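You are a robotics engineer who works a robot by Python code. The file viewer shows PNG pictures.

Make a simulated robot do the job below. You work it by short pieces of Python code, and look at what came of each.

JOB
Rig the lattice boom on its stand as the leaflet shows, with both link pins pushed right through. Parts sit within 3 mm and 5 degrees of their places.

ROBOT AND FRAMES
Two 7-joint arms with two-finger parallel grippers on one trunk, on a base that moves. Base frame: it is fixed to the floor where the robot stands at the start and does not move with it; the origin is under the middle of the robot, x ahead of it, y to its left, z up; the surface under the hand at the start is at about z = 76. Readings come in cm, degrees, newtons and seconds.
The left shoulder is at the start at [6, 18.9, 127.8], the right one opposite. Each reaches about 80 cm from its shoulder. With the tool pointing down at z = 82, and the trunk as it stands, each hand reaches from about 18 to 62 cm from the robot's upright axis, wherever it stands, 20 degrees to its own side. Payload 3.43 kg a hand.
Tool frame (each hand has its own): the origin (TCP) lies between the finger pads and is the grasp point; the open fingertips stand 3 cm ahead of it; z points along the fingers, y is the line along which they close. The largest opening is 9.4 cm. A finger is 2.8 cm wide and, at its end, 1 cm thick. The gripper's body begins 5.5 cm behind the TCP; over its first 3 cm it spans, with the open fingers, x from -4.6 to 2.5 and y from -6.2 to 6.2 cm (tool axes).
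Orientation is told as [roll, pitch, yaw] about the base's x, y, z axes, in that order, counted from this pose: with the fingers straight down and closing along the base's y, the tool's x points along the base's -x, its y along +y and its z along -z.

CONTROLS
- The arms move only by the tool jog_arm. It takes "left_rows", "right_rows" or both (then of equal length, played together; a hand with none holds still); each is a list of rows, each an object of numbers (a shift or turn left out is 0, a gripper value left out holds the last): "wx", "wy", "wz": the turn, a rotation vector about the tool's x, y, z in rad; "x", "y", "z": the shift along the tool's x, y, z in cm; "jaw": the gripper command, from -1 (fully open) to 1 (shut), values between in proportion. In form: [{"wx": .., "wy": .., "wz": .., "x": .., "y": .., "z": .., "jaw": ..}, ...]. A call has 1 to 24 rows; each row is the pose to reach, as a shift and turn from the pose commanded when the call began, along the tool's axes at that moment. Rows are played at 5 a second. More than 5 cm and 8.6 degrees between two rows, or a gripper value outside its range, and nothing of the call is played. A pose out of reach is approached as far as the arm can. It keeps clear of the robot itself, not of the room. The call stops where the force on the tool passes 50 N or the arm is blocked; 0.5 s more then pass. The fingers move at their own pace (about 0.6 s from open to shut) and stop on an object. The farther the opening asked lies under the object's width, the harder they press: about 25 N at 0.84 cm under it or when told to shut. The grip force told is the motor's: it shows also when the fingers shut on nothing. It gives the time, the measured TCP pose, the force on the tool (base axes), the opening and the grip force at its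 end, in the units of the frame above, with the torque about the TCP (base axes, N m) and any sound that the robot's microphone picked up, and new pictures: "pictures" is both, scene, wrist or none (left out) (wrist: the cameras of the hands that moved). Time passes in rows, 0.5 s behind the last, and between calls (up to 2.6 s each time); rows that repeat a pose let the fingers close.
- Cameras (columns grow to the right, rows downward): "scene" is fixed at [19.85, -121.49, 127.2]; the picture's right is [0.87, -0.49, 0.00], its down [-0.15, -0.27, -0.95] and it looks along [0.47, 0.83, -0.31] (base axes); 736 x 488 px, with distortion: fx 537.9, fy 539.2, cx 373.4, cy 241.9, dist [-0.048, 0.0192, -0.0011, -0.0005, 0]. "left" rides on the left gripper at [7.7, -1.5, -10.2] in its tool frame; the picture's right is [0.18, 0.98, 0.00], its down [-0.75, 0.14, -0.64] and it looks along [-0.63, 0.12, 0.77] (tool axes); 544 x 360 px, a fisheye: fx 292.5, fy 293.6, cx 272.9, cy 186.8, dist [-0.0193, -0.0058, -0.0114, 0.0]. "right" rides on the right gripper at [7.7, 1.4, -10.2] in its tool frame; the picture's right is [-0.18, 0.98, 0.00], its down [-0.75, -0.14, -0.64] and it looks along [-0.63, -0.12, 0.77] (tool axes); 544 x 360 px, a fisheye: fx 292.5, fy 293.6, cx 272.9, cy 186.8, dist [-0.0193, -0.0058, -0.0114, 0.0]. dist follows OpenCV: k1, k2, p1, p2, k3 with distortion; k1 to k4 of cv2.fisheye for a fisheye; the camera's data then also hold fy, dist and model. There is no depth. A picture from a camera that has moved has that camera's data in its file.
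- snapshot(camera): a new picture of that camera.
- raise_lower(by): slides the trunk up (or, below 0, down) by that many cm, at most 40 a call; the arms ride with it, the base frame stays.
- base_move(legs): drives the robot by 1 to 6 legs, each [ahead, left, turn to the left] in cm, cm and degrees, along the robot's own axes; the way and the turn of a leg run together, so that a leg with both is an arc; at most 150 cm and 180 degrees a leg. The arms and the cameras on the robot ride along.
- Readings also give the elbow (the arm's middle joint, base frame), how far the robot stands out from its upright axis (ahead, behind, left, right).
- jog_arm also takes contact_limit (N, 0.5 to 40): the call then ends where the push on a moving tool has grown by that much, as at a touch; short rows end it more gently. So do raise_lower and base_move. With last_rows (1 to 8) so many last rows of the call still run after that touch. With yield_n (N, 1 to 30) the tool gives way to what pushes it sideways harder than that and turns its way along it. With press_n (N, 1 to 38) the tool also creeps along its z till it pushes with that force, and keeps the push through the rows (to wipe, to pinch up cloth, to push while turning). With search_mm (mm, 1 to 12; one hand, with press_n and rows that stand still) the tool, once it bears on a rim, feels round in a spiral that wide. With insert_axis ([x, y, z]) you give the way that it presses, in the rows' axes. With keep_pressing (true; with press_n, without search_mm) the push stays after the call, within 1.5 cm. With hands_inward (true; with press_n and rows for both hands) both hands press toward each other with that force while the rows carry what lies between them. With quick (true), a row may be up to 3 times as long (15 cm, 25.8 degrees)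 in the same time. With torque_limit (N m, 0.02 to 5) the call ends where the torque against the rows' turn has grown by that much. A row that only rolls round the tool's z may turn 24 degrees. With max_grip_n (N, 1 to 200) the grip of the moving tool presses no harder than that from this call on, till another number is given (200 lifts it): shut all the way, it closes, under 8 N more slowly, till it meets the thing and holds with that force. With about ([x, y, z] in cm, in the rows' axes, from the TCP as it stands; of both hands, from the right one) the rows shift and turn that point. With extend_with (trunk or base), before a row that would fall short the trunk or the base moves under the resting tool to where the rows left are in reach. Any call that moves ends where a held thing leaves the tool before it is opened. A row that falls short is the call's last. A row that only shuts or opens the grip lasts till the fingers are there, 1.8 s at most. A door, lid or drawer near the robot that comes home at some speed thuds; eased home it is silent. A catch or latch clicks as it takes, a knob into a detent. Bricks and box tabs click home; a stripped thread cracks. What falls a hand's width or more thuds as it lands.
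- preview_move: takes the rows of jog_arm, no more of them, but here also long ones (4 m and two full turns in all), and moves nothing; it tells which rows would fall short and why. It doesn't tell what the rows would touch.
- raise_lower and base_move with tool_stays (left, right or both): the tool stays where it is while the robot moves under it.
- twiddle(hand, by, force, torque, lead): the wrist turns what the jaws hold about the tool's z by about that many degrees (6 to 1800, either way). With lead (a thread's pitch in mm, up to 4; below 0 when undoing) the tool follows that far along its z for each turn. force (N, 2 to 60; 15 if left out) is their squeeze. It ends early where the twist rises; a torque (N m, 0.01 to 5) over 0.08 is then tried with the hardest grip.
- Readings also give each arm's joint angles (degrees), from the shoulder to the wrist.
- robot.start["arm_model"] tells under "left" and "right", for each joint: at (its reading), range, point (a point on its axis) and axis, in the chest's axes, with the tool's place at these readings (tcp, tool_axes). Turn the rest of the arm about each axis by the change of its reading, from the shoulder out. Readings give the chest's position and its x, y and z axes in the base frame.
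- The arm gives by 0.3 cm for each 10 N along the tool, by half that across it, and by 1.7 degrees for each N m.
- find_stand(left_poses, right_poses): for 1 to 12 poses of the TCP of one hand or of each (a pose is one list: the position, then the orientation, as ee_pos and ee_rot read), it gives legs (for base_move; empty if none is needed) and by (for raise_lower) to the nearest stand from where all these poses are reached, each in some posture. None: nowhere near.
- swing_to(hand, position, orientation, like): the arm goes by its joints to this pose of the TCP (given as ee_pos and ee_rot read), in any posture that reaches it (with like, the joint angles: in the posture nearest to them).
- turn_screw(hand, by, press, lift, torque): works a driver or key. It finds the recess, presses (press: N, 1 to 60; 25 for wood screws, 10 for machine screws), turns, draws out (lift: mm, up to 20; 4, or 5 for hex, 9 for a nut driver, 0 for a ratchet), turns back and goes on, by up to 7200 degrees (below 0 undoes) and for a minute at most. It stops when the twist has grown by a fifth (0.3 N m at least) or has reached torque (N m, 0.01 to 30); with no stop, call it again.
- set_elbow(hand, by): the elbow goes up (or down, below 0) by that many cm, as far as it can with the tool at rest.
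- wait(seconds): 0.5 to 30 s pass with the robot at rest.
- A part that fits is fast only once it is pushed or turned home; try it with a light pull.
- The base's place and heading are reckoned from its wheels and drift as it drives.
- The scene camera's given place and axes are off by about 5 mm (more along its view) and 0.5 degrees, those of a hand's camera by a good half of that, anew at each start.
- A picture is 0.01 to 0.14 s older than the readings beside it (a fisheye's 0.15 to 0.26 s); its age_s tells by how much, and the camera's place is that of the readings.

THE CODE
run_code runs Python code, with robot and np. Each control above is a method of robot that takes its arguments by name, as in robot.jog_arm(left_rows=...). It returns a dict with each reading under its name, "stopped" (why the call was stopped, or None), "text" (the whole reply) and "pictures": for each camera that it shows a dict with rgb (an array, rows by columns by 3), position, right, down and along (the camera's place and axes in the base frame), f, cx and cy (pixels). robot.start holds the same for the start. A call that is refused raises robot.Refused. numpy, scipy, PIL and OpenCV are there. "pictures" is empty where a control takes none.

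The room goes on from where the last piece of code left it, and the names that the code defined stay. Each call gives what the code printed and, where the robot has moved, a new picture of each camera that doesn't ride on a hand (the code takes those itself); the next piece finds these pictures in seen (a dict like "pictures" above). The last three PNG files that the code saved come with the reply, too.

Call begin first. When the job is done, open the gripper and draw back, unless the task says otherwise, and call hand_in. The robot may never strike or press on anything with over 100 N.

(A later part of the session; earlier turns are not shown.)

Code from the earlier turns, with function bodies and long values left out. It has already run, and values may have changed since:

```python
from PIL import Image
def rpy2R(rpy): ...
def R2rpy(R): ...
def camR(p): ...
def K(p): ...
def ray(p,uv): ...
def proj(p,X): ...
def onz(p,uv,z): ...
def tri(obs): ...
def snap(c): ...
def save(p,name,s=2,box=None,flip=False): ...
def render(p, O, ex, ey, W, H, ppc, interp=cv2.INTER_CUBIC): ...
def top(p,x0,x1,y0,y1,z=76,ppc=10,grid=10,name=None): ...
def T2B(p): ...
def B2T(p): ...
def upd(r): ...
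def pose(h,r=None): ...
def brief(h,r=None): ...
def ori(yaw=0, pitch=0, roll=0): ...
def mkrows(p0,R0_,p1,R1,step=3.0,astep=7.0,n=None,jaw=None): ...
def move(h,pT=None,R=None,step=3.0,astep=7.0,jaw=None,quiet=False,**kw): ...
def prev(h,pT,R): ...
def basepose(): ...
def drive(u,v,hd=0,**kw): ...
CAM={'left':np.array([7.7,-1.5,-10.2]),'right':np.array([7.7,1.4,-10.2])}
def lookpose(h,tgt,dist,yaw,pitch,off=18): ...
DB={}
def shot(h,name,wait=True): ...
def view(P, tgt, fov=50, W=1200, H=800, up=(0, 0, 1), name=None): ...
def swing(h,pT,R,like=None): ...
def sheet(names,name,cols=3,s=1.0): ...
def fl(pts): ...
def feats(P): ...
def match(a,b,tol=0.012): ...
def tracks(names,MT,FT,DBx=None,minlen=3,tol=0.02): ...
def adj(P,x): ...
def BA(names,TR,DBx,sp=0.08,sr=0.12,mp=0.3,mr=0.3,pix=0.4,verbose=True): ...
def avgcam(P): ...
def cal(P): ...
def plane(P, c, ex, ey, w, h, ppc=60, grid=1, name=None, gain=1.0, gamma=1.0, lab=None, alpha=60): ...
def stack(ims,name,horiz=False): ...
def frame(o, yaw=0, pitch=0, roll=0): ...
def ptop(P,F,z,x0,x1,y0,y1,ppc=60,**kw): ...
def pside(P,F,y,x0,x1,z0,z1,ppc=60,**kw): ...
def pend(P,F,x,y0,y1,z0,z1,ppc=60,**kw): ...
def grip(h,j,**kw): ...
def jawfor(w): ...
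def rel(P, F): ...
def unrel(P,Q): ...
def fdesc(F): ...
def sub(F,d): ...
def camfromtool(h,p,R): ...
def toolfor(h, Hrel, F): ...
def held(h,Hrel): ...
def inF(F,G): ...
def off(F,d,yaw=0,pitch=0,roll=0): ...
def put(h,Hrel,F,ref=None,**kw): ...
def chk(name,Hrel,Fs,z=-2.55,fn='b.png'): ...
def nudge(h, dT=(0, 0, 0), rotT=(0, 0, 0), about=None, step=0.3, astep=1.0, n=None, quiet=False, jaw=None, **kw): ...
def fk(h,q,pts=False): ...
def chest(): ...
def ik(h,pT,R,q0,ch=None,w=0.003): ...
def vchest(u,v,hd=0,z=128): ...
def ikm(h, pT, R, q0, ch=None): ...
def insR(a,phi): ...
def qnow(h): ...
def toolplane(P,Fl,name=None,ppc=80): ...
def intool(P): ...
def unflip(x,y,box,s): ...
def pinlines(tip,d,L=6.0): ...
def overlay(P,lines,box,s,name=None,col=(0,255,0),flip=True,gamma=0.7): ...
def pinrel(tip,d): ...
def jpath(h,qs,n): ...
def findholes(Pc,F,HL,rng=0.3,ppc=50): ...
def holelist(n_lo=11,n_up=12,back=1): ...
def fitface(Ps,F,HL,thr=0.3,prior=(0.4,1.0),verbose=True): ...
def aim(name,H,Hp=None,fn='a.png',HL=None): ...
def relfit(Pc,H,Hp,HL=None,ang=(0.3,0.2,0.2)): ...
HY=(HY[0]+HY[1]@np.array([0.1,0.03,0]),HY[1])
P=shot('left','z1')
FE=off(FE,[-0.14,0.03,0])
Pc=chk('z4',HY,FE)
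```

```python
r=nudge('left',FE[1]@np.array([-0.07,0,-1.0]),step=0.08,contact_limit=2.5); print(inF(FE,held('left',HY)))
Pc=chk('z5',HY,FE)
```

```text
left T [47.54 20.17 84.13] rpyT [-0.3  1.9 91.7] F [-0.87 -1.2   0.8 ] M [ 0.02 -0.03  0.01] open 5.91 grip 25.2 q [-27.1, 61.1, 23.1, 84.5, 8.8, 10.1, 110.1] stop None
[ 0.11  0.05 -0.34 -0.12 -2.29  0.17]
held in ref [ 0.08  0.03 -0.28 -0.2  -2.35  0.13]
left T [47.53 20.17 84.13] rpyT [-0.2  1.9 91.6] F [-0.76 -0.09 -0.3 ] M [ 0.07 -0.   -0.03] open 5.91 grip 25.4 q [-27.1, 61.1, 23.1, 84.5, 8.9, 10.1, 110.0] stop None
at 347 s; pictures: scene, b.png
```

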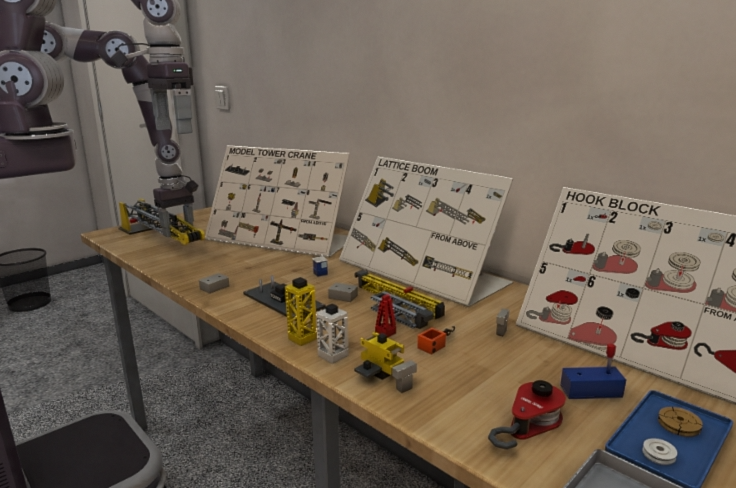

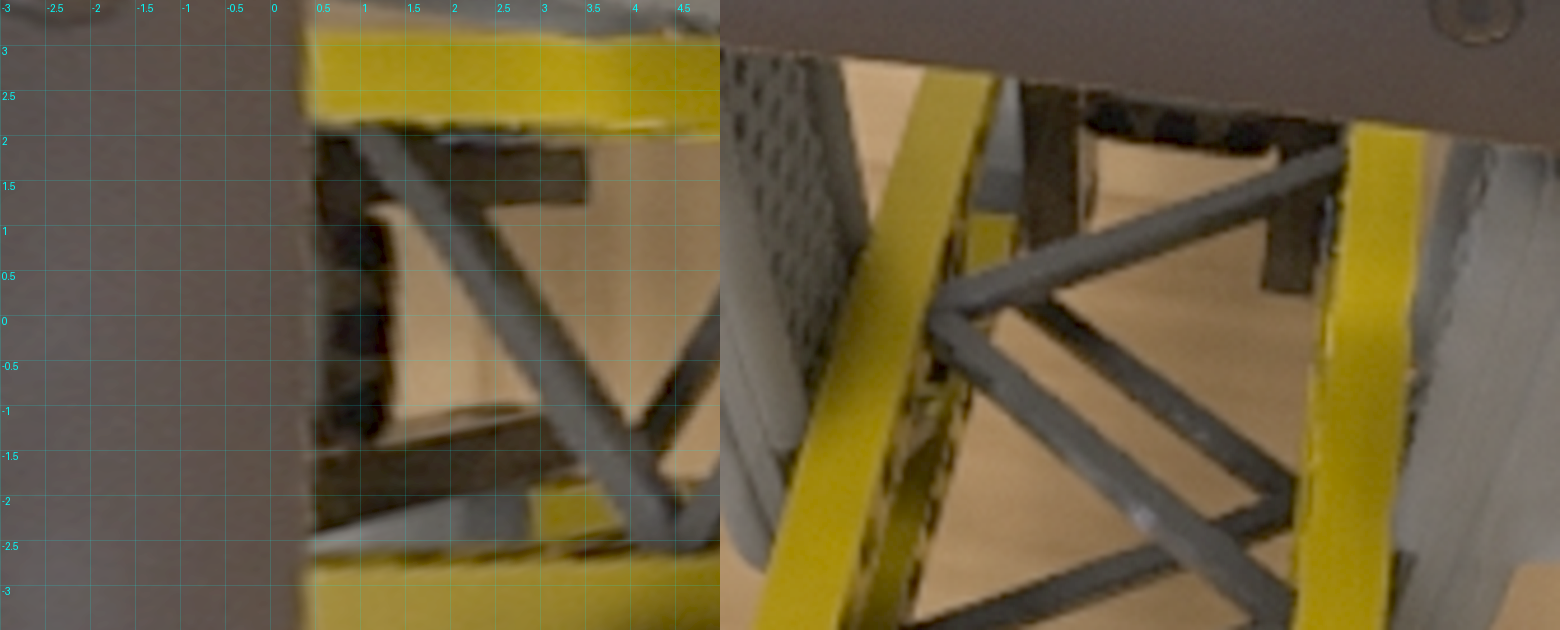

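```python
upd(robot.wait(seconds=2)); brief('left')
r=nudge('left',FE[1]@np.array([0,0,-0.2]),step=0.04,contact_limit=2.5); print(inF(FE,held('left',HY)))
upd(robot.wait(seconds=2)); brief('left')
Pc=chk('z6',HY,FE)
```

```text
left T [47.53 20.16 84.13] rpyT [-0.2  1.9 91.6] F [-0.09 -1.02  0.5 ] M [ 0.05 -0.03  0.  ] open 5.91 grip 25.0 q [-27.1, 61.1, 23.1, 84.5, 9.0, 10.1, 109.8] stop None
left T [47.46 20.19 84.08] rpyT [-0.4  2.  91.7] F [-0.17 -0.58  1.  ] M [0.05 0.02 0.04] open 5.91 grip 25.0 q [-27.1, 61.5, 23.1, 84.2, 8.8, 10.1, 110.2] stop None
[ 0.09 -0.04 -0.4  -0.12 -2.39  0.27]
left T [47.46 20.19 84.07] rpyT [-0.4  2.  91.7] F [-0.25 -0.86  0.9 ] M [0.06 0.02 0.08] open 5.91 grip 25.3 q [-27.1, 61.5, 23.1, 84.2, 9.1, 10.1, 109.9] stop None
held in ref [ 0.09 -0.1  -0.42 -0.06 -2.36  0.22]
left T [47.46 20.19 84.07] rpyT [-0.4  2.  91.7] F [-0.46 -1.22  0.4 ] M [0.02 0.   0.06] open 5.91 grip 24.6 q [-27.1, 61.5, 23.1, 84.2, 9.2, 10.1, 109.8] stop None
at 353 s; pictures: scene, b.png
```

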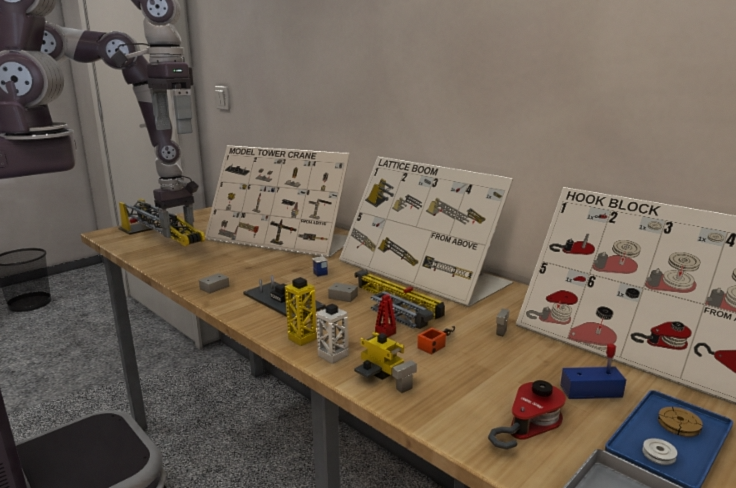

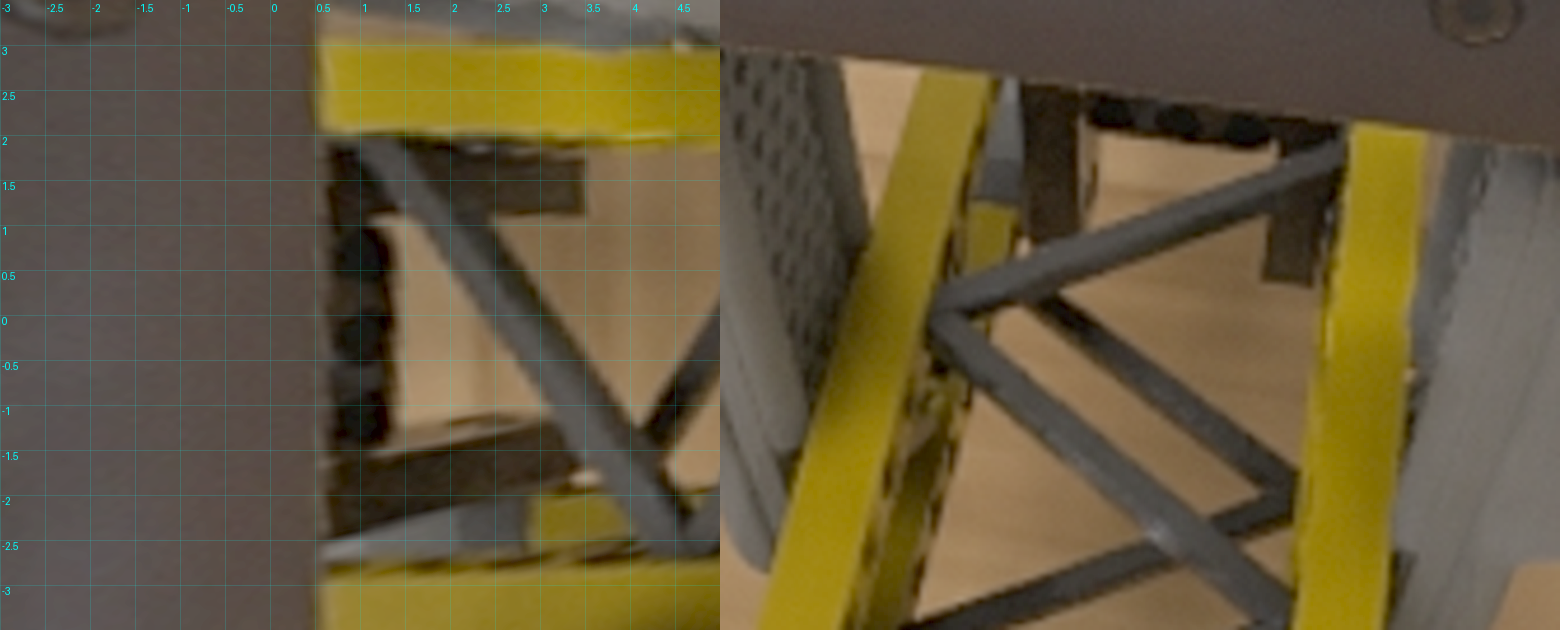

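```python
r=nudge('left',FE[1]@np.array([0.5,0,0]),n=12,contact_limit=3); print(inF(FE,held('left',HY)))
upd(robot.wait(seconds=1.5)); brief('left')
Pc=chk('z7',HY,FE)
```

```text
left T [47.45 20.18 84.09] rpyT [-0.2  2.  91.8] F [ 0.52 -1.09  0.9 ] M [-0.04  0.03  0.05] open 5.91 grip 25.0 q [-27.1, 61.3, 23.2, 84.2, 9.4, 10.0, 109.5] stop stopped in row 4 (left hand): the force on the tool changed by as much as was asked; the commanded pose now lies on the row's line, as far along as the tool got
[ 0.09 -0.06 -0.39 -0.02 -2.39  0.07]
left T [47.45 20.18 84.05] rpyT [-0.3  1.9 91.7] F [0.94 0.35 1.7 ] M [0.04 0.02 0.08] open 5.91 grip 24.7 q [-27.1, 61.5, 23.1, 84.1, 9.1, 10.1, 109.9] stop None
held in ref [ 0.1  -0.1  -0.43 -0.06 -2.31  0.16]
left T [47.45 20.18 84.05] rpyT [-0.3  1.9 91.7] F [0.06 0.19 1.2 ] M [0.   0.01 0.04] open 5.91 grip 24.5 q [-27.1, 61.5, 23.1, 84.1, 9.1, 10.1, 109.9] stop None
at 356 s; pictures: scene, b.png
```

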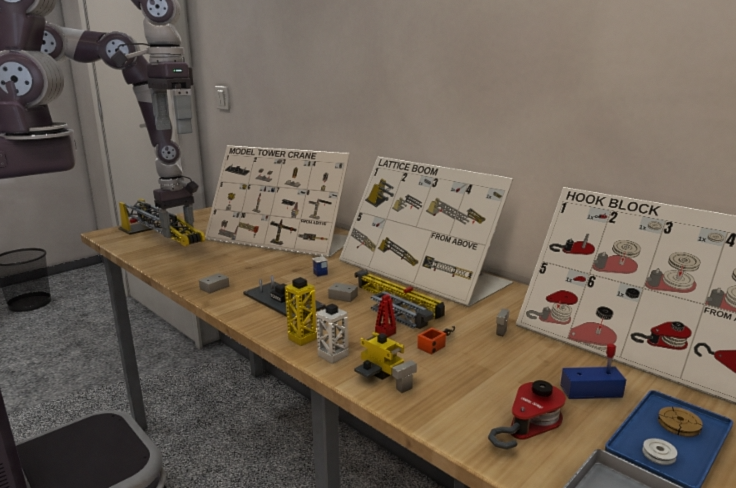

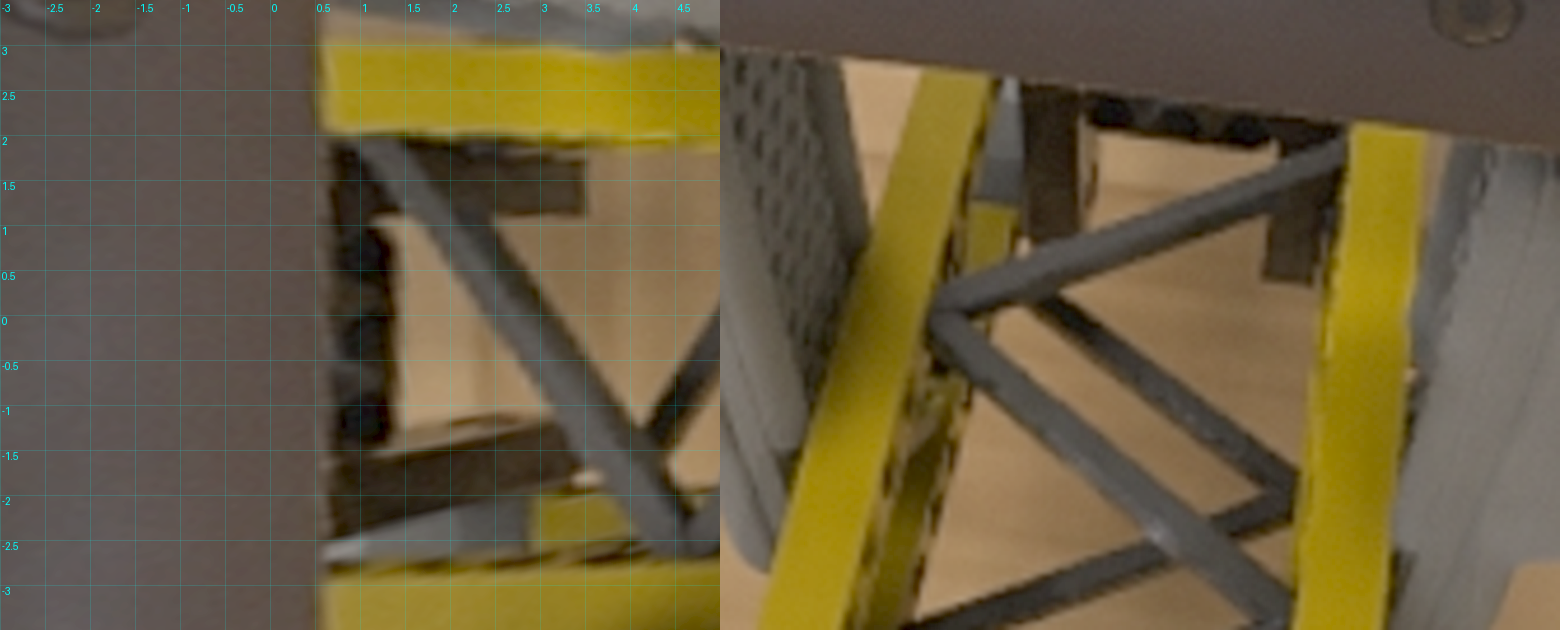

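```python
r=upd(robot.jog_arm(left_rows=[dict(jaw=float(jawfor(w))) for w in [5.4,5.7,5.9,6.1,6.4,6.8,7.5,8.5,9.4,9.4]])); brief('left')
P=shot('left','z8')
p=B2T(pose('left')[0]); move('left',[p[0],p[1],93],ori(91.8,0),step=1.5,contact_limit=5)
P=shot('left','z9'); Pc=cal(P); ptop(Pc,FE,0.36,-5,15,-4,4,ppc=70,gamma=0.7,name='a.png')
move('left',[44,23,98],ori(30,15),astep=8)
pt,R=lookpose('left',[44.6,25,81.4],20,0,42); print(pt); prev('left',pt,R)
```

```text
left T [47.42 20.18 84.06] rpyT [-0.4  2.1 91.3] F [ 0.04 -0.22  0.  ] M [0.01 0.03 0.  ] open 9.37 grip 0.0 q [-27.1, 61.4, 23.3, 84.2, 9.5, 10.0, 109.1] stop None
left T [47.61 20.21 92.97] rpyT [ 0.   0.3 91.7] F [ 0.16 -0.15 -0.5 ] M [ 0.02 -0.01  0.  ] open 9.37 grip 0.0 q [-27.7, 47.4, 20.7, 94.4, 0.6, 17.4, 119.0] stop None
left T [43.69 22.92 98.08] rpyT [  0.2 -15.   30.1] F [0.02 0.41 0.  ] M [-0.    0.03  0.  ] open 9.37 grip 0.1 q [-34.7, 23.6, 39.9, 102.3, -60.4, 15.6, 123.6] stop None
[39.86 25.3  88.95]
left hand would fall short: row 7, 8 (row 7: joint 3, 7 at its end (1 is at the shoulder); short by 1.5 cm and 5.0 degrees; another posture of the arm reaches the last pose; with extend_with the robot looks for a place from which the rows are in reach)
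at 365 s; pictures: scene, a.png
```

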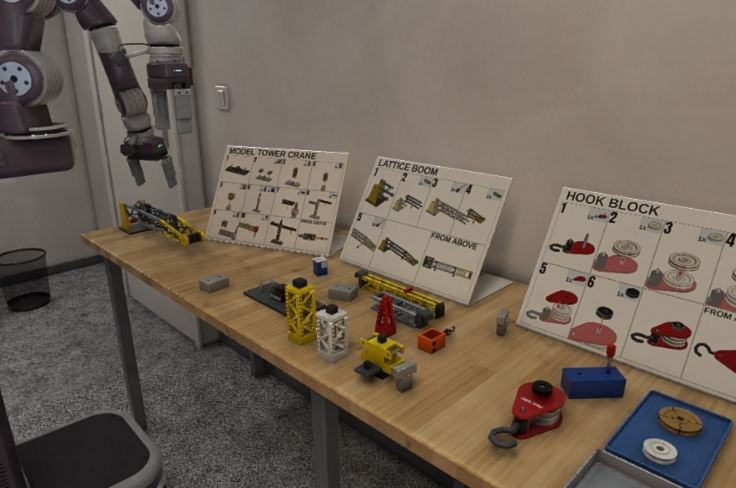

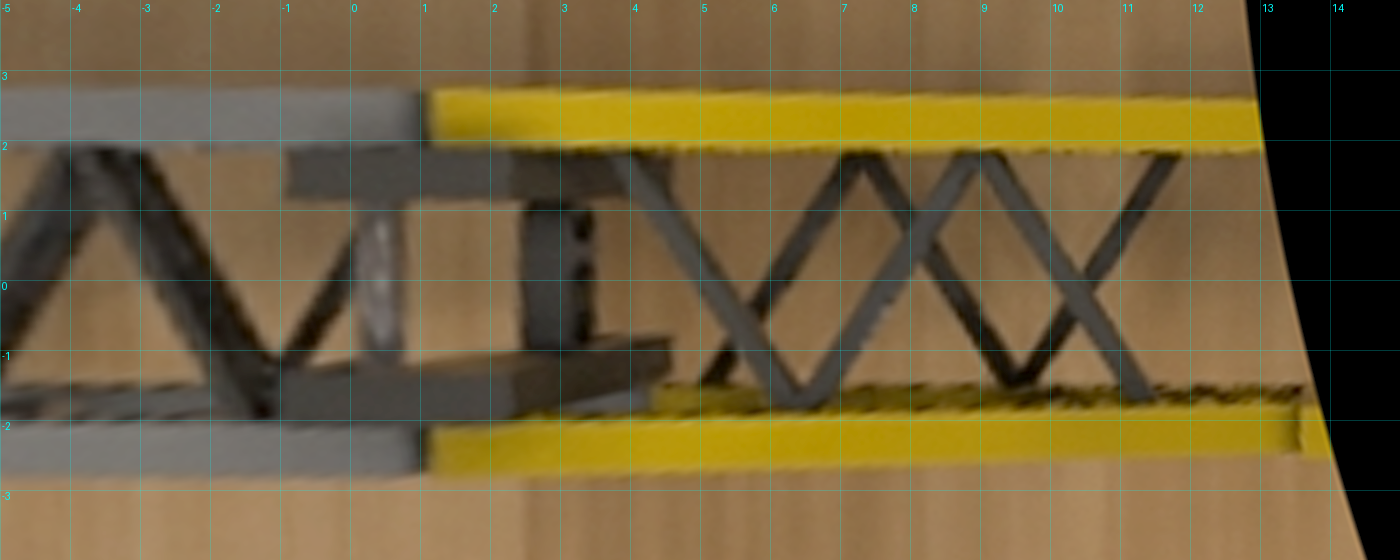

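```python
move('left',[42,30,108],ori(0,0),astep=8)
r=drive(-1,-16)
move('left',[42,22,100],ori(5,5),astep=8)
P=shot('left','m1'); ptop(cal(P),FE,0.36,-12,12,-5,5,ppc=55,gamma=0.7,name='a.png')
R=ori(0,58); cam=np.array([24.5,24.5,81.6]); pt=B2T(T2B(cam)-R@CAM['left']); print(pt)
prev('left',[pt[0]-2,pt[1],94],R)
```

```text
left T [ 41.97  30.03 107.93] rpyT [-0.1 -0.3  0.2] F [-0.47 -0.9   0.2 ] M [ 0.02  0.02 -0.03] open 9.37 grip 0.1 q [-16.2, 27.2, -4.2, 134.4, 0.1, 22.3, 16.4] stop None
base [ -0.78 -16.34   0.6 ] None
left T [ 42.07  21.93 100.28] rpyT [-0.3 -5.   5. ] F [-0.29 -0.64 -0.7 ] M [ 0.01  0.01 -0.03] open 9.37 grip 0.0 q [27.8, 48.0, -1.6, 109.2, 6.5, 20.1, -29.6] stop None
[37.23 26.   82.72]
every row is in reach
at 374 s; pictures: scene, a.png
```

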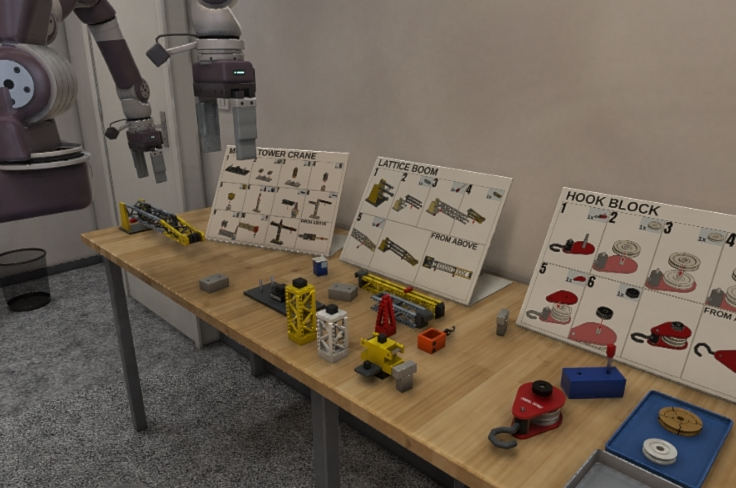

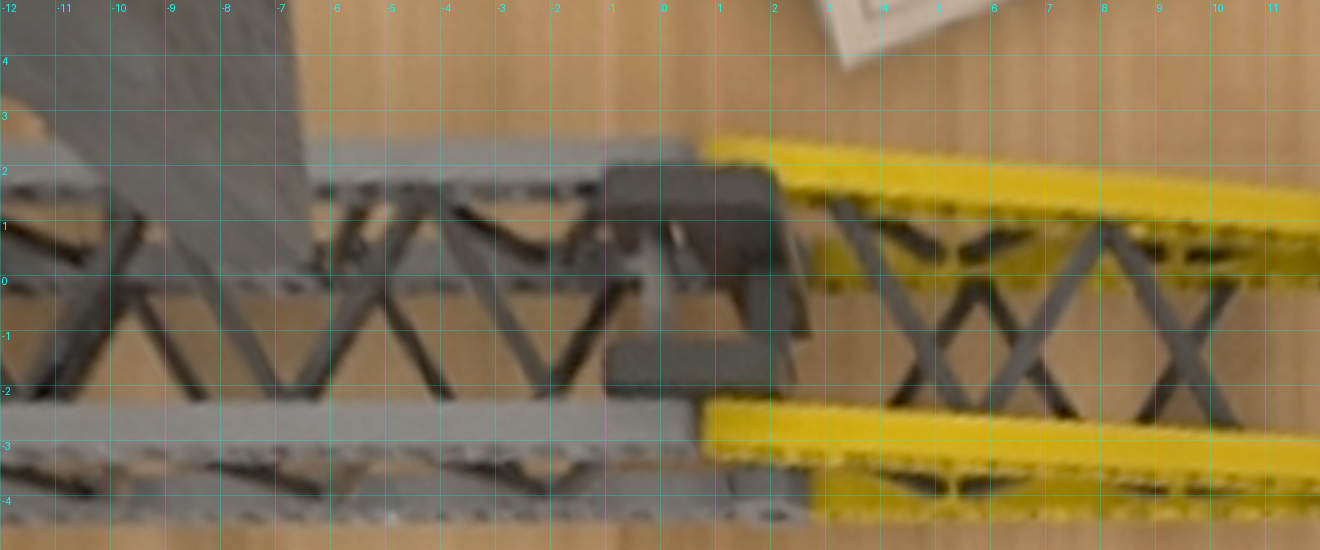

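```python
FE=off(FE,[0,-0.25,-0.1],yaw=0.1)
R=ori(0,58); cam=np.array([24.5,24.35,81.4]); pt=B2T(T2B(cam)-R@CAM['left'])
move('left',[pt[0]-2,pt[1],94],R)
move('left',pt,R,step=2,contact_limit=5)
P=shot('left','e2'); Pc=cal(P); save(P,'b.png',2.5,flip=True)
pside(Pc,FE,-2.8,-3,6,-5,1.5,ppc=130,gamma=0.7,name='a.png',alpha=30); print(B2T(Pc['position']))
```

```text
left T [35.28 26.18 93.83] rpyT [  0.8 -57.8  -0.6] F [ 0.22  0.04 -0.1 ] M [ 0.03 -0.02  0.  ] open 9.37 grip 0.2 q [60.7, 20.1, 88.7, 63.5, 114.4, 54.4, -172.3] stop None
left T [37.41 25.67 82.53] rpyT [ -0.  -58.3  -0.1] F [ 0.62 -0.39  0.5 ] M [ 0.   -0.02 -0.01] open 9.37 grip 0.1 q [56.7, 54.0, 85.1, 34.3, 118.8, 55.0, -173.3] stop None
[24.46 24.36 81.45]
at 381 s; pictures: scene, b.png, a.png
```

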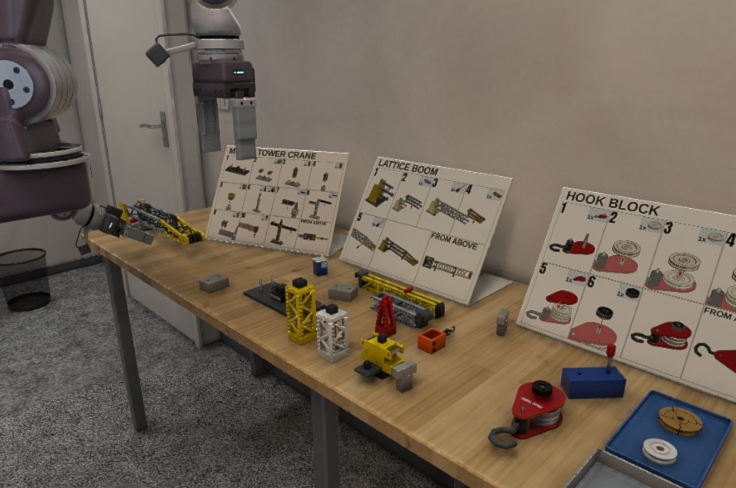

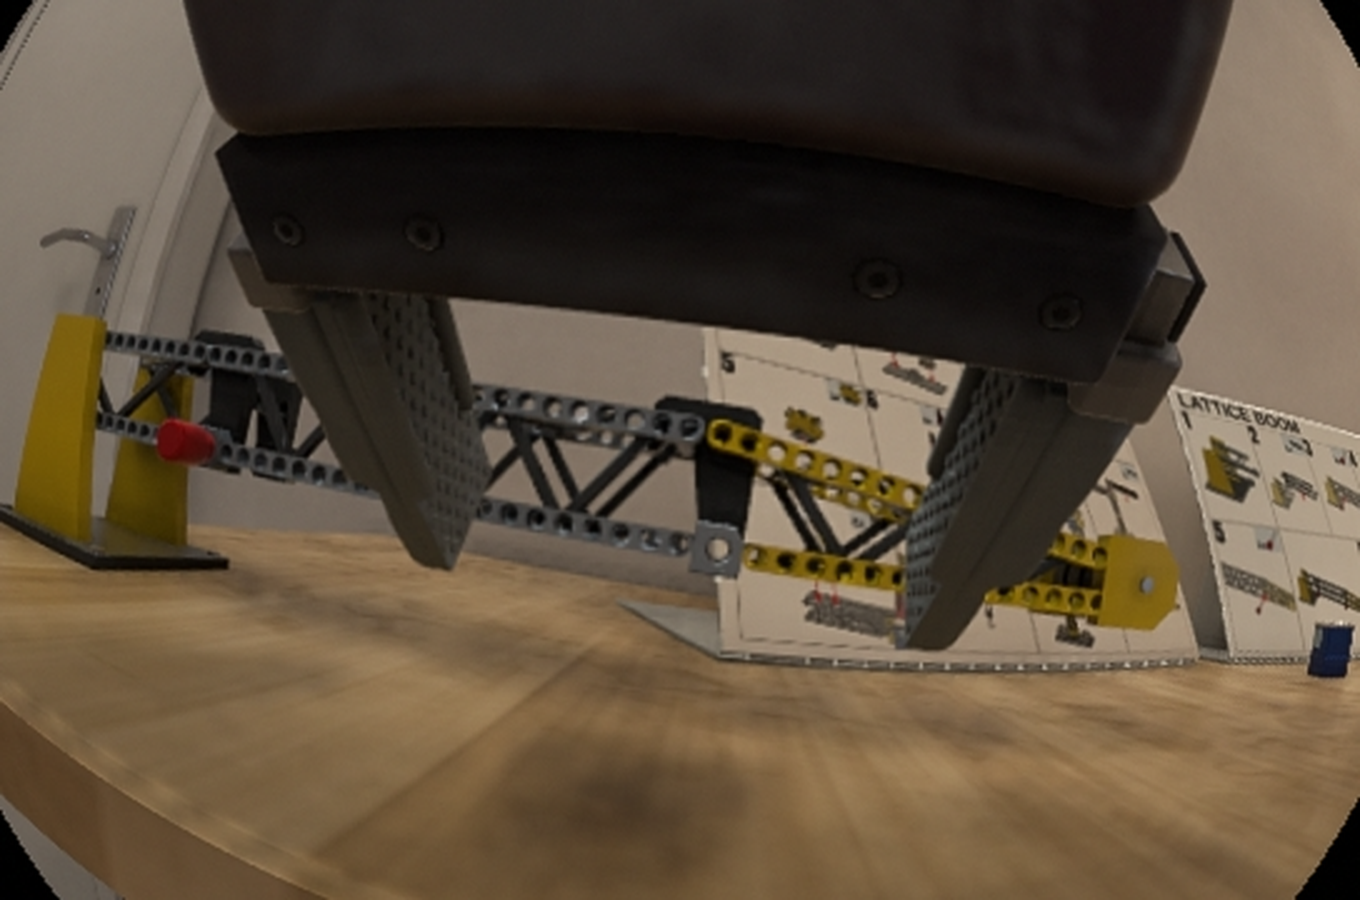

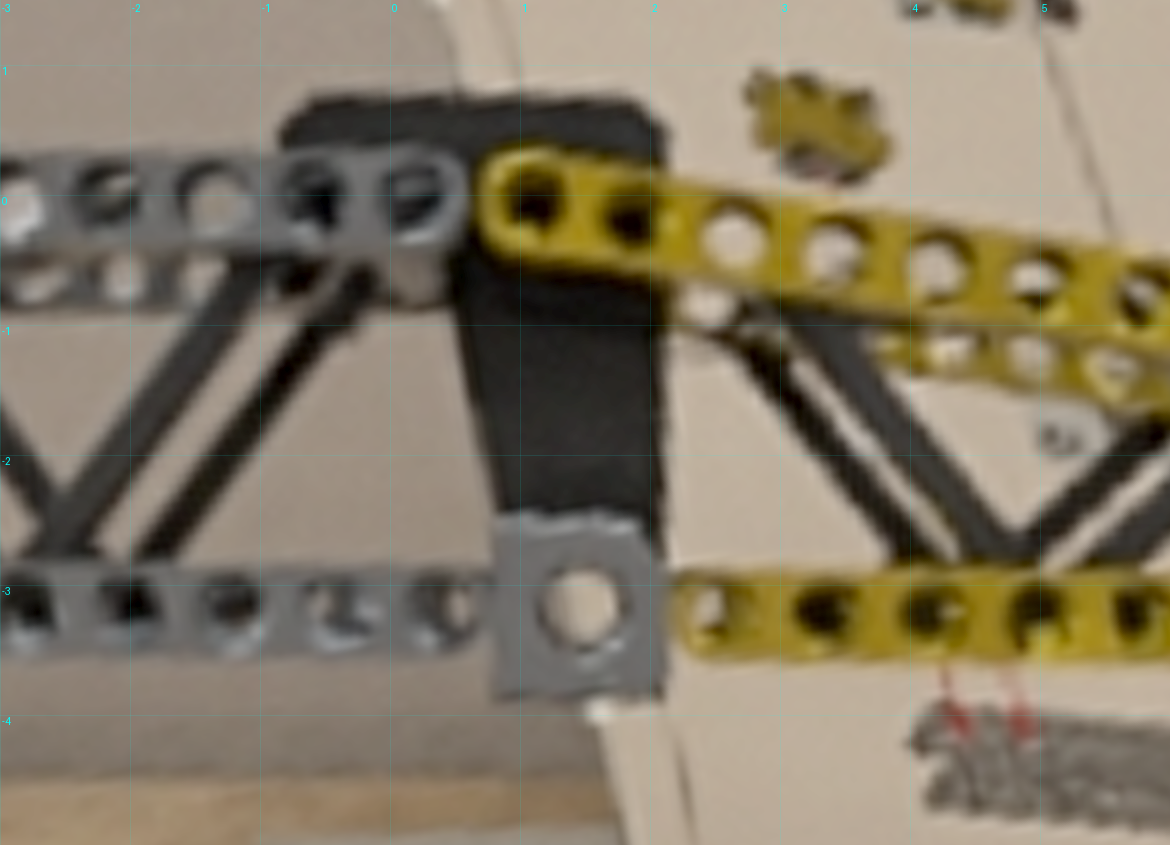

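```python
move('left',[35,26,100],R,step=2.5)
swing('left',[36,6,108],ori(0,0),[5,15,30,105,0,30,-5])
r=upd(robot.raise_lower(by=3)); print(B2T(chest()[0]))
r=drive(4,-100,1.5); brief('left')
PB=[66,-96,83]
pt,R=lookpose('left',PB,30,0,12); print(pt); prev('left',pt,R)
move('left',pt,R); P=shot('left','q1'); V1=view(cal(P),PB,55,1200,800,name='a.png')
```

```text
left T [34.79 26.01 99.89] rpyT [  0.1 -58.2  -0.1] F [ 0.5   0.27 -0.4 ] M [-0.   -0.04  0.03] open 9.37 grip 0.1 q [61.7, 4.1, 88.7, 74.5, 109.6, 53.1, -165.9] stop None
left T [ 35.83   5.99 107.99] rpyT [-0.   0.1 -0. ] F [ 0.34  0.11 -0.3 ] M [-0.01  0.03  0.02] open 9.37 grip 0.0 q [5.3, 5.8, 35.9, 109.2, 0.0, 29.2, -5.9] stop None
[ -0.5  -16.18 128.3 ]
base [  4.24 -99.86   2.1 ] None
left T [ 40.49 -76.35 111.04] rpyT [-0.1 -0.1  1.8] F [ 0.04  0.51 -0.7 ] M [-0.03  0.02  0.04] open 9.37 grip 0.1 q [5.2, 6.2, 35.9, 109.2, 0.1, 28.8, -5.9] stop None
[ 60.68 -96.3  100.56]
every row is in reach
left T [ 60.66 -96.31 100.43] rpyT [ -0.  -11.8   0.2] F [0.1 0.7 0.2] M [-0.02 -0.01  0.01] open 9.37 grip 0.0 q [-20.9, 51.4, 25.1, 62.0, -7.4, 30.5, 24.6] stop None
at 396 s; pictures: scene, a.png
```

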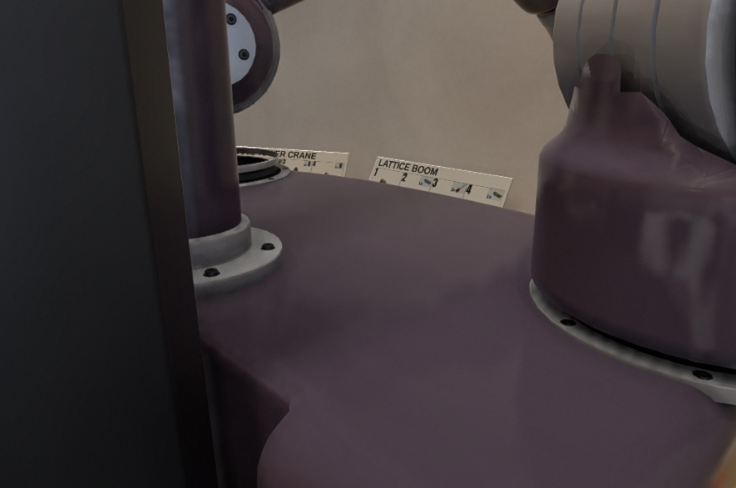

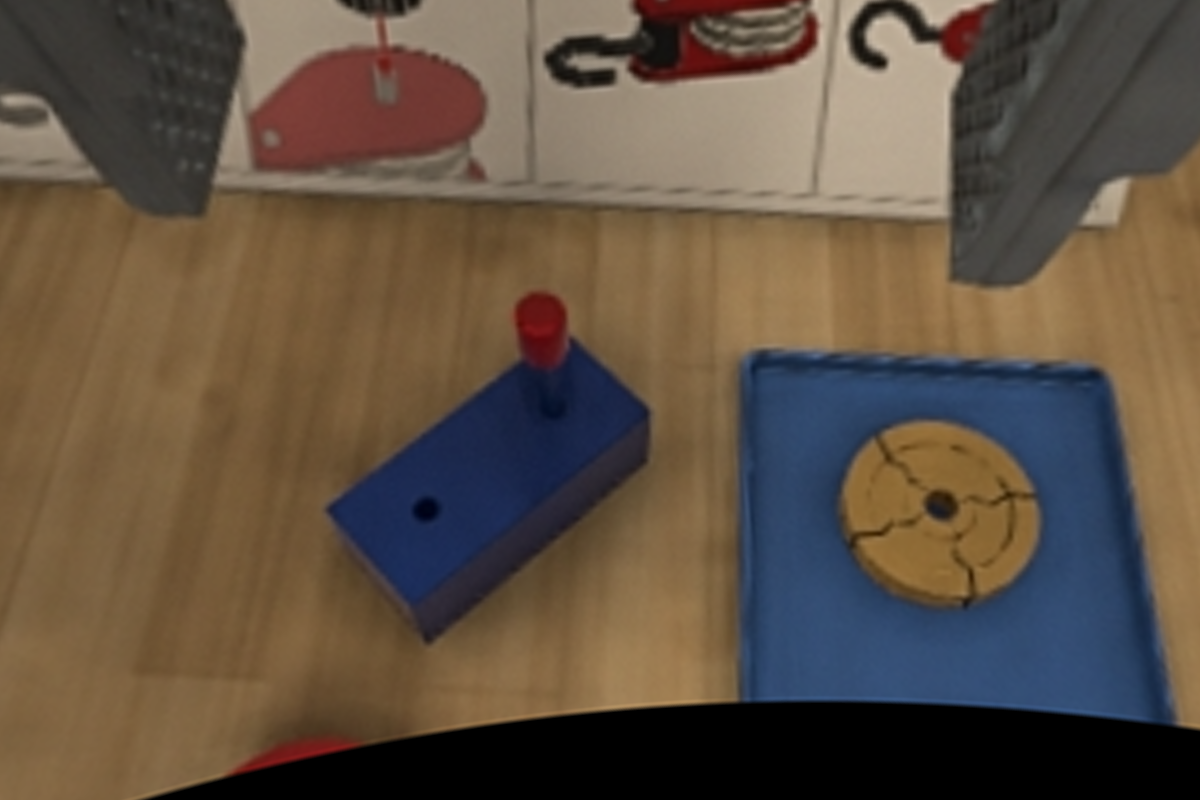

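```python
tB=B2T(onz(V1,(541,315),84.3))[0]; hB=B2T(onz(V1,(553,406),79.45))[0]; print(tB,hB)
PB=tB-[0,0,2]
pt,R=lookpose('left',PB,24,30,22); print(pt); prev('left',pt,R)
move('left',pt,R); P=shot('left','q2'); V2=view(cal(P),PB,30,700,800)
Rg=ori(-45,35); gp=tB-[0,0,0.8]-B2T(Rg@np.array([0.3,0,2.0]))
move('left',[62,-94,101],ori(0,15))
q,e,m=ikm('left',gp+[-2,2,10],Rg,np.array([-4,55,48,40,67,25,-104.])); print(q,e,m)
swing('left',gp+[-2,2,10],Rg,[float(x) for x in q])
move('left',gp+[0,0,4.5],Rg,step=1.5,jaw=jawfor(3.6),contact_limit=4)
P=shot('left','q3'); V3=view(cal(P),PB,30,700,800)
stack([Image.fromarray(V2['rgb']),Image.fromarray(V3['rgb'])],'a.png',True)
```

```text
[ 67.61 -94.29  84.3 ] [ 67.69 -94.42  79.45]
[ 63.74 -96.46  94.08]
every row is in reach
left T [ 63.89 -96.61  94.14] rpyT [  0.2 -22.2  29.9] F [0.59 0.24 0.1 ] M [-0.03  0.01 -0.02] open 9.37 grip 0.1 q [-25.2, 66.5, 26.2, 43.9, -32.5, 34.1, 78.4] stop None
left T [ 61.92 -93.93 100.94] rpyT [ -0.1 -15.3   0.1] F [0.11 0.38 0.1 ] M [-0.03 -0.    0.01] open 9.37 grip 0.1 q [-18.2, 49.9, 25.3, 64.6, -9.2, 25.6, 23.6] stop None
[  -5.44   57.71   34.83   53.85   75.79   23.42 -110.91] 8.733289048734574e-06 31.57626488100259
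left T [ 65.01 -91.54  95.33] rpyT [ -0.3 -35.  -44.6] F [-0.12 -0.07  0.6 ] M [-0.01  0.02 -0.01] open 9.37 grip 0.2 q [-5.5, 55.6, 39.7, 49.8, 73.0, 23.7, -107.5] stop None
left T [ 66.96 -93.69  89.78] rpyT [  0.2 -34.7 -45.5] F [-0.84 -0.38 -1.4 ] M [0.03 0.01 0.  ] open 3.63 grip 0.0 q [-8.0, 73.4, 28.9, 40.3, 67.8, 23.2, -100.4] stop None
at 406 s; pictures: scene, a.png
```

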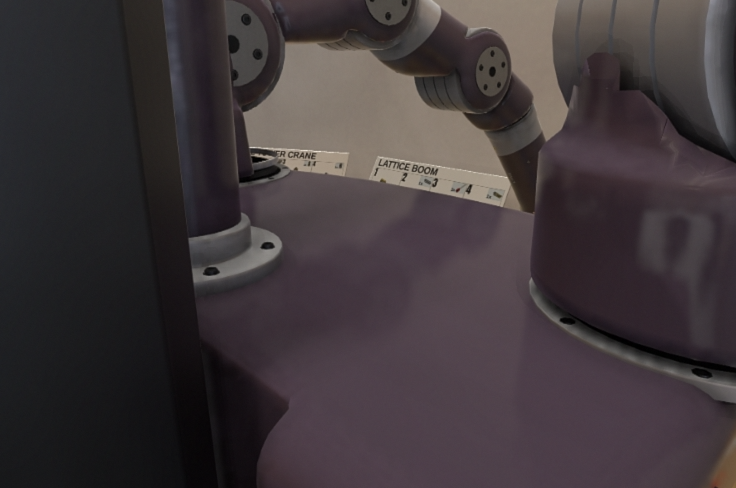

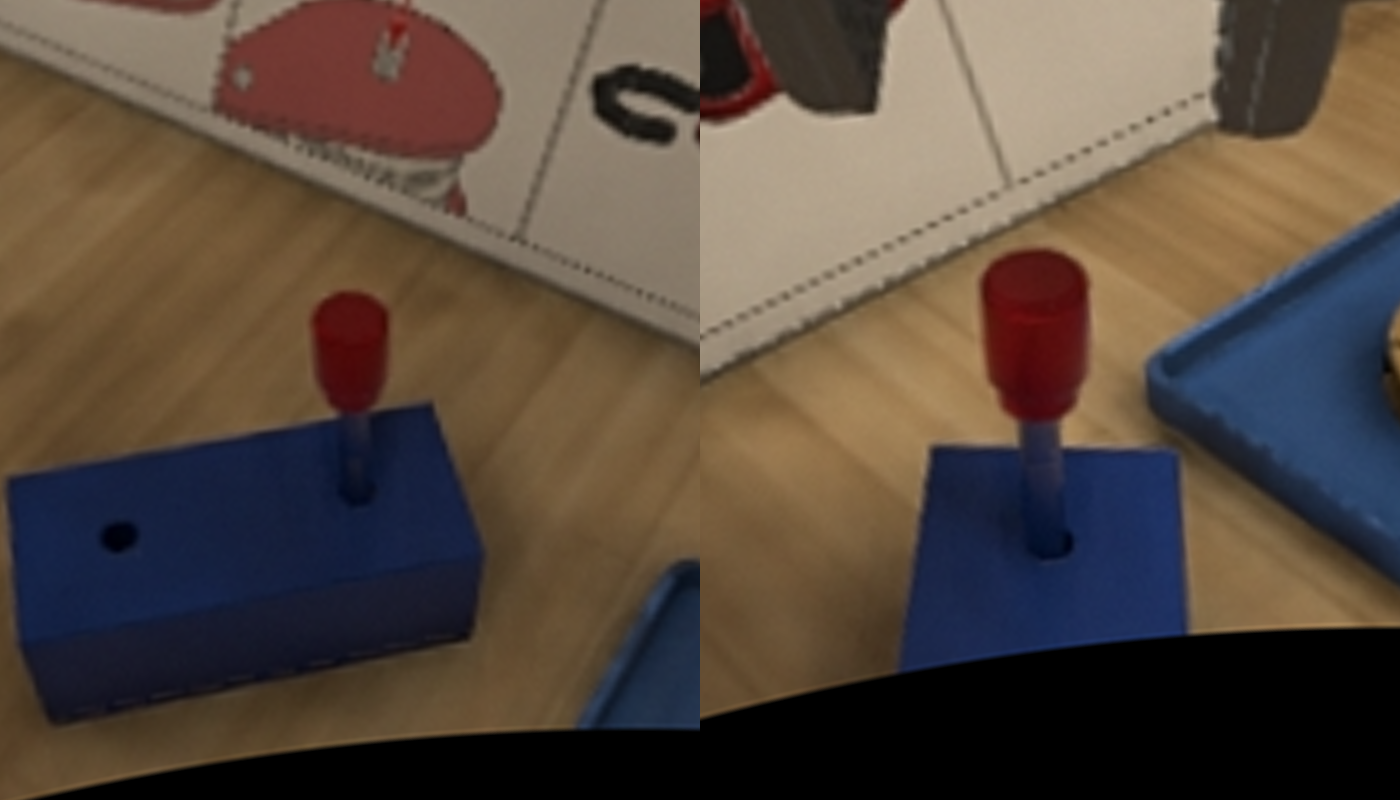

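```python
X,e=tri([(V1,(541,315)),(V2,(351,318)),(V3,(335,280))]); tB=B2T(X); print(tB,e)
X,e=tri([(V1,(553,406)),(V2,(357,490)),(V3,(351,543))]); hB=B2T(X); print(hB,e)
ax=(tB-hB)/np.linalg.norm(tB-hB); head=hB+[0,0,4.02]+0.5*(tB-hB)*np.array([1,1,0])
gp=head-B2T(Rg@np.array([0.3,0,2.15])); cur=B2T(cal(DB['q3'])['tcpavg']); print(gp,cur)
nudge('left',(gp-cur)*np.array([1,1,0]),n=2)
nudge('left',[0,0,gp[2]-cur[2]],step=0.6,contact_limit=3)
P=shot('left','q4'); print(B2T(cal(P)['tcpavg'])-gp)
grip('left',jawfor(2.3))
P=shot('left','q5'); print(B2T(cal(P)['tcpavg'])-gp)
stack([Image.fromarray(DB[n]['rgb'][0:240,180:380]).rotate(180).resize((700,840),Image.LANCZOS).point(lambda v:255*(v/255)**0.6) for n in ('p6','q5')],'b.png',True)
```

```text
[ 67.75 -94.21  84.24] [0.1  0.06 0.04]
[ 67.73 -94.38  79.35] [0.03 0.04 0.05]
[ 67.04 -93.6   85.3 ] [ 67.02 -93.7   89.85]
left T [ 67.   -93.6   89.78] rpyT [  0.3 -34.8 -45.5] F [-0.59 -0.24  0.4 ] M [ 0.01  0.01 -0.02] open 3.63 grip 0.2 q [-7.9, 73.1, 29.2, 40.3, 68.0, 23.1, -100.8] stop None
left T [ 66.88 -93.76  85.08] rpyT [  0.2 -34.8 -45.5] F [-0.1   0.03 -0.7 ] M [-0.03  0.02 -0.02] open 3.63 grip 0.0 q [-8.0, 84.3, 22.9, 35.6, 68.4, 23.0, -101.1] stop None
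[-0.17 -0.16 -0.25]
left T [ 66.93 -93.78  85.1 ] rpyT [  0.2 -34.7 -45.5] F [-0.02  0.63 -0.3 ] M [-0.02  0.04 -0.02] open 2.29 grip 0.0 q [-8.0, 84.5, 22.5, 35.7, 68.0, 23.1, -100.7] stop None
[-0.14 -0.16 -0.25]
at 411 s; pictures: scene, b.png
```

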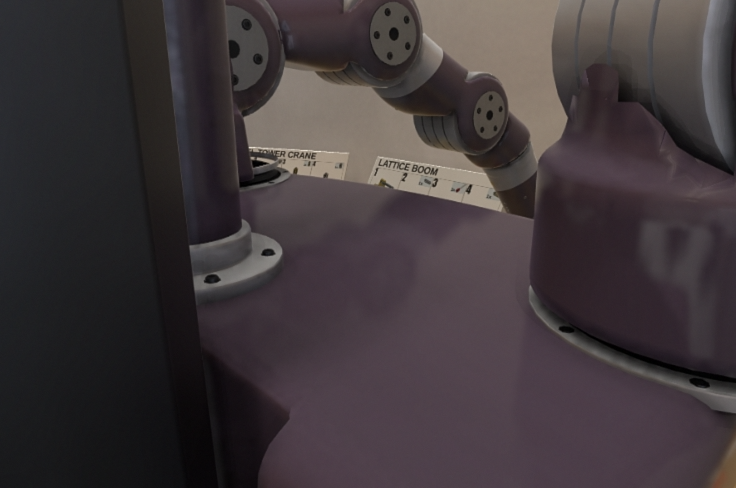

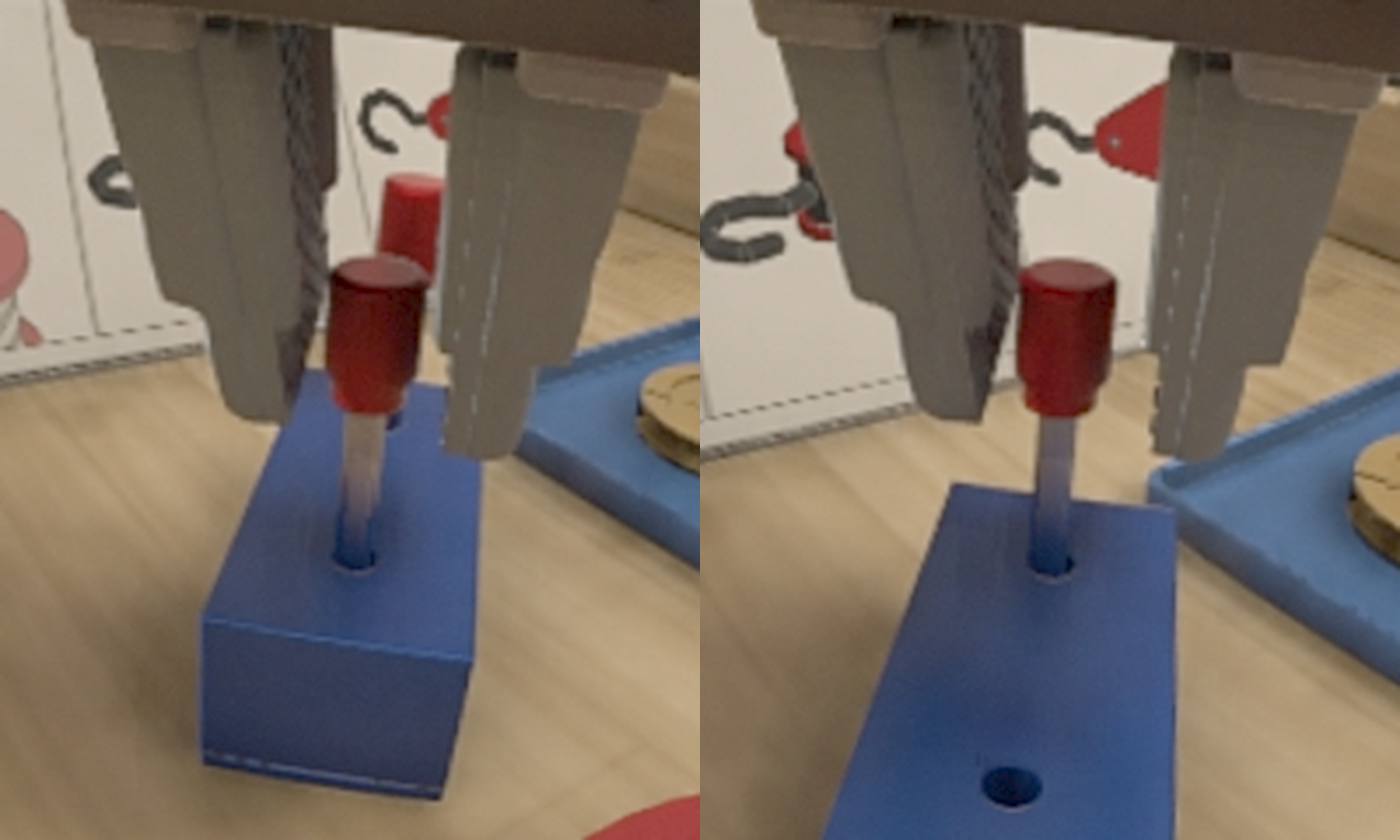

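```python
nudge('left',[0.07,0.07,0],n=2)
grip('left',1,max_grip_n=25)
P=shot('left','q6'); print(B2T(cal(P)['tcpavg'])-gp); brief('left')
nudge('left',[0,0,6],step=0.5,contact_limit=5)
P=shot('left','q7')
stack([Image.fromarray(DB[n]['rgb'][0:240,200:360]).rotate(180).resize((560,840),Image.LANCZOS).point(lambda v:255*(v/255)**0.6) for n in ('q6','q7','p8')],'b.png',True)
```

```text
left T [ 67.01 -93.59  85.23] rpyT [  0.2 -34.7 -45.5] F [-0.24  0.59  0.2 ] M [ 0.01 -0.05  0.01] open 2.29 grip 0.1 q [-7.9, 85.0, 21.9, 35.6, 67.5, 23.2, -100.2] stop None
left T [ 67.06 -93.61  85.22] rpyT [  0.2 -35.2 -45.4] F [-0.24 -1.18  0.  ] M [ 0.01 -0.    0.01] open 1.31 grip 24.9 q [-7.7, 84.7, 22.7, 35.1, 68.5, 23.4, -101.2] stop None
[-0.    0.   -0.11]
left T [ 67.06 -93.61  85.22] rpyT [  0.2 -35.2 -45.4] F [ 0.34 -1.35 -0.5 ] M [-0.01 -0.01 -0.02] open 1.31 grip 24.8 q [-7.7, 84.7, 22.7, 35.1, 68.5, 23.4, -101.2] stop None
left T [ 67.11 -93.6   91.24] rpyT [  0.2 -35.2 -45.4] F [ 0.44  0.08 -0.2 ] M [-0.    0.02 -0.02] open 1.31 grip 24.6 q [-7.7, 70.1, 29.4, 43.2, 68.8, 23.3, -101.7] stop None
at 416 s; pictures: scene, b.png
```

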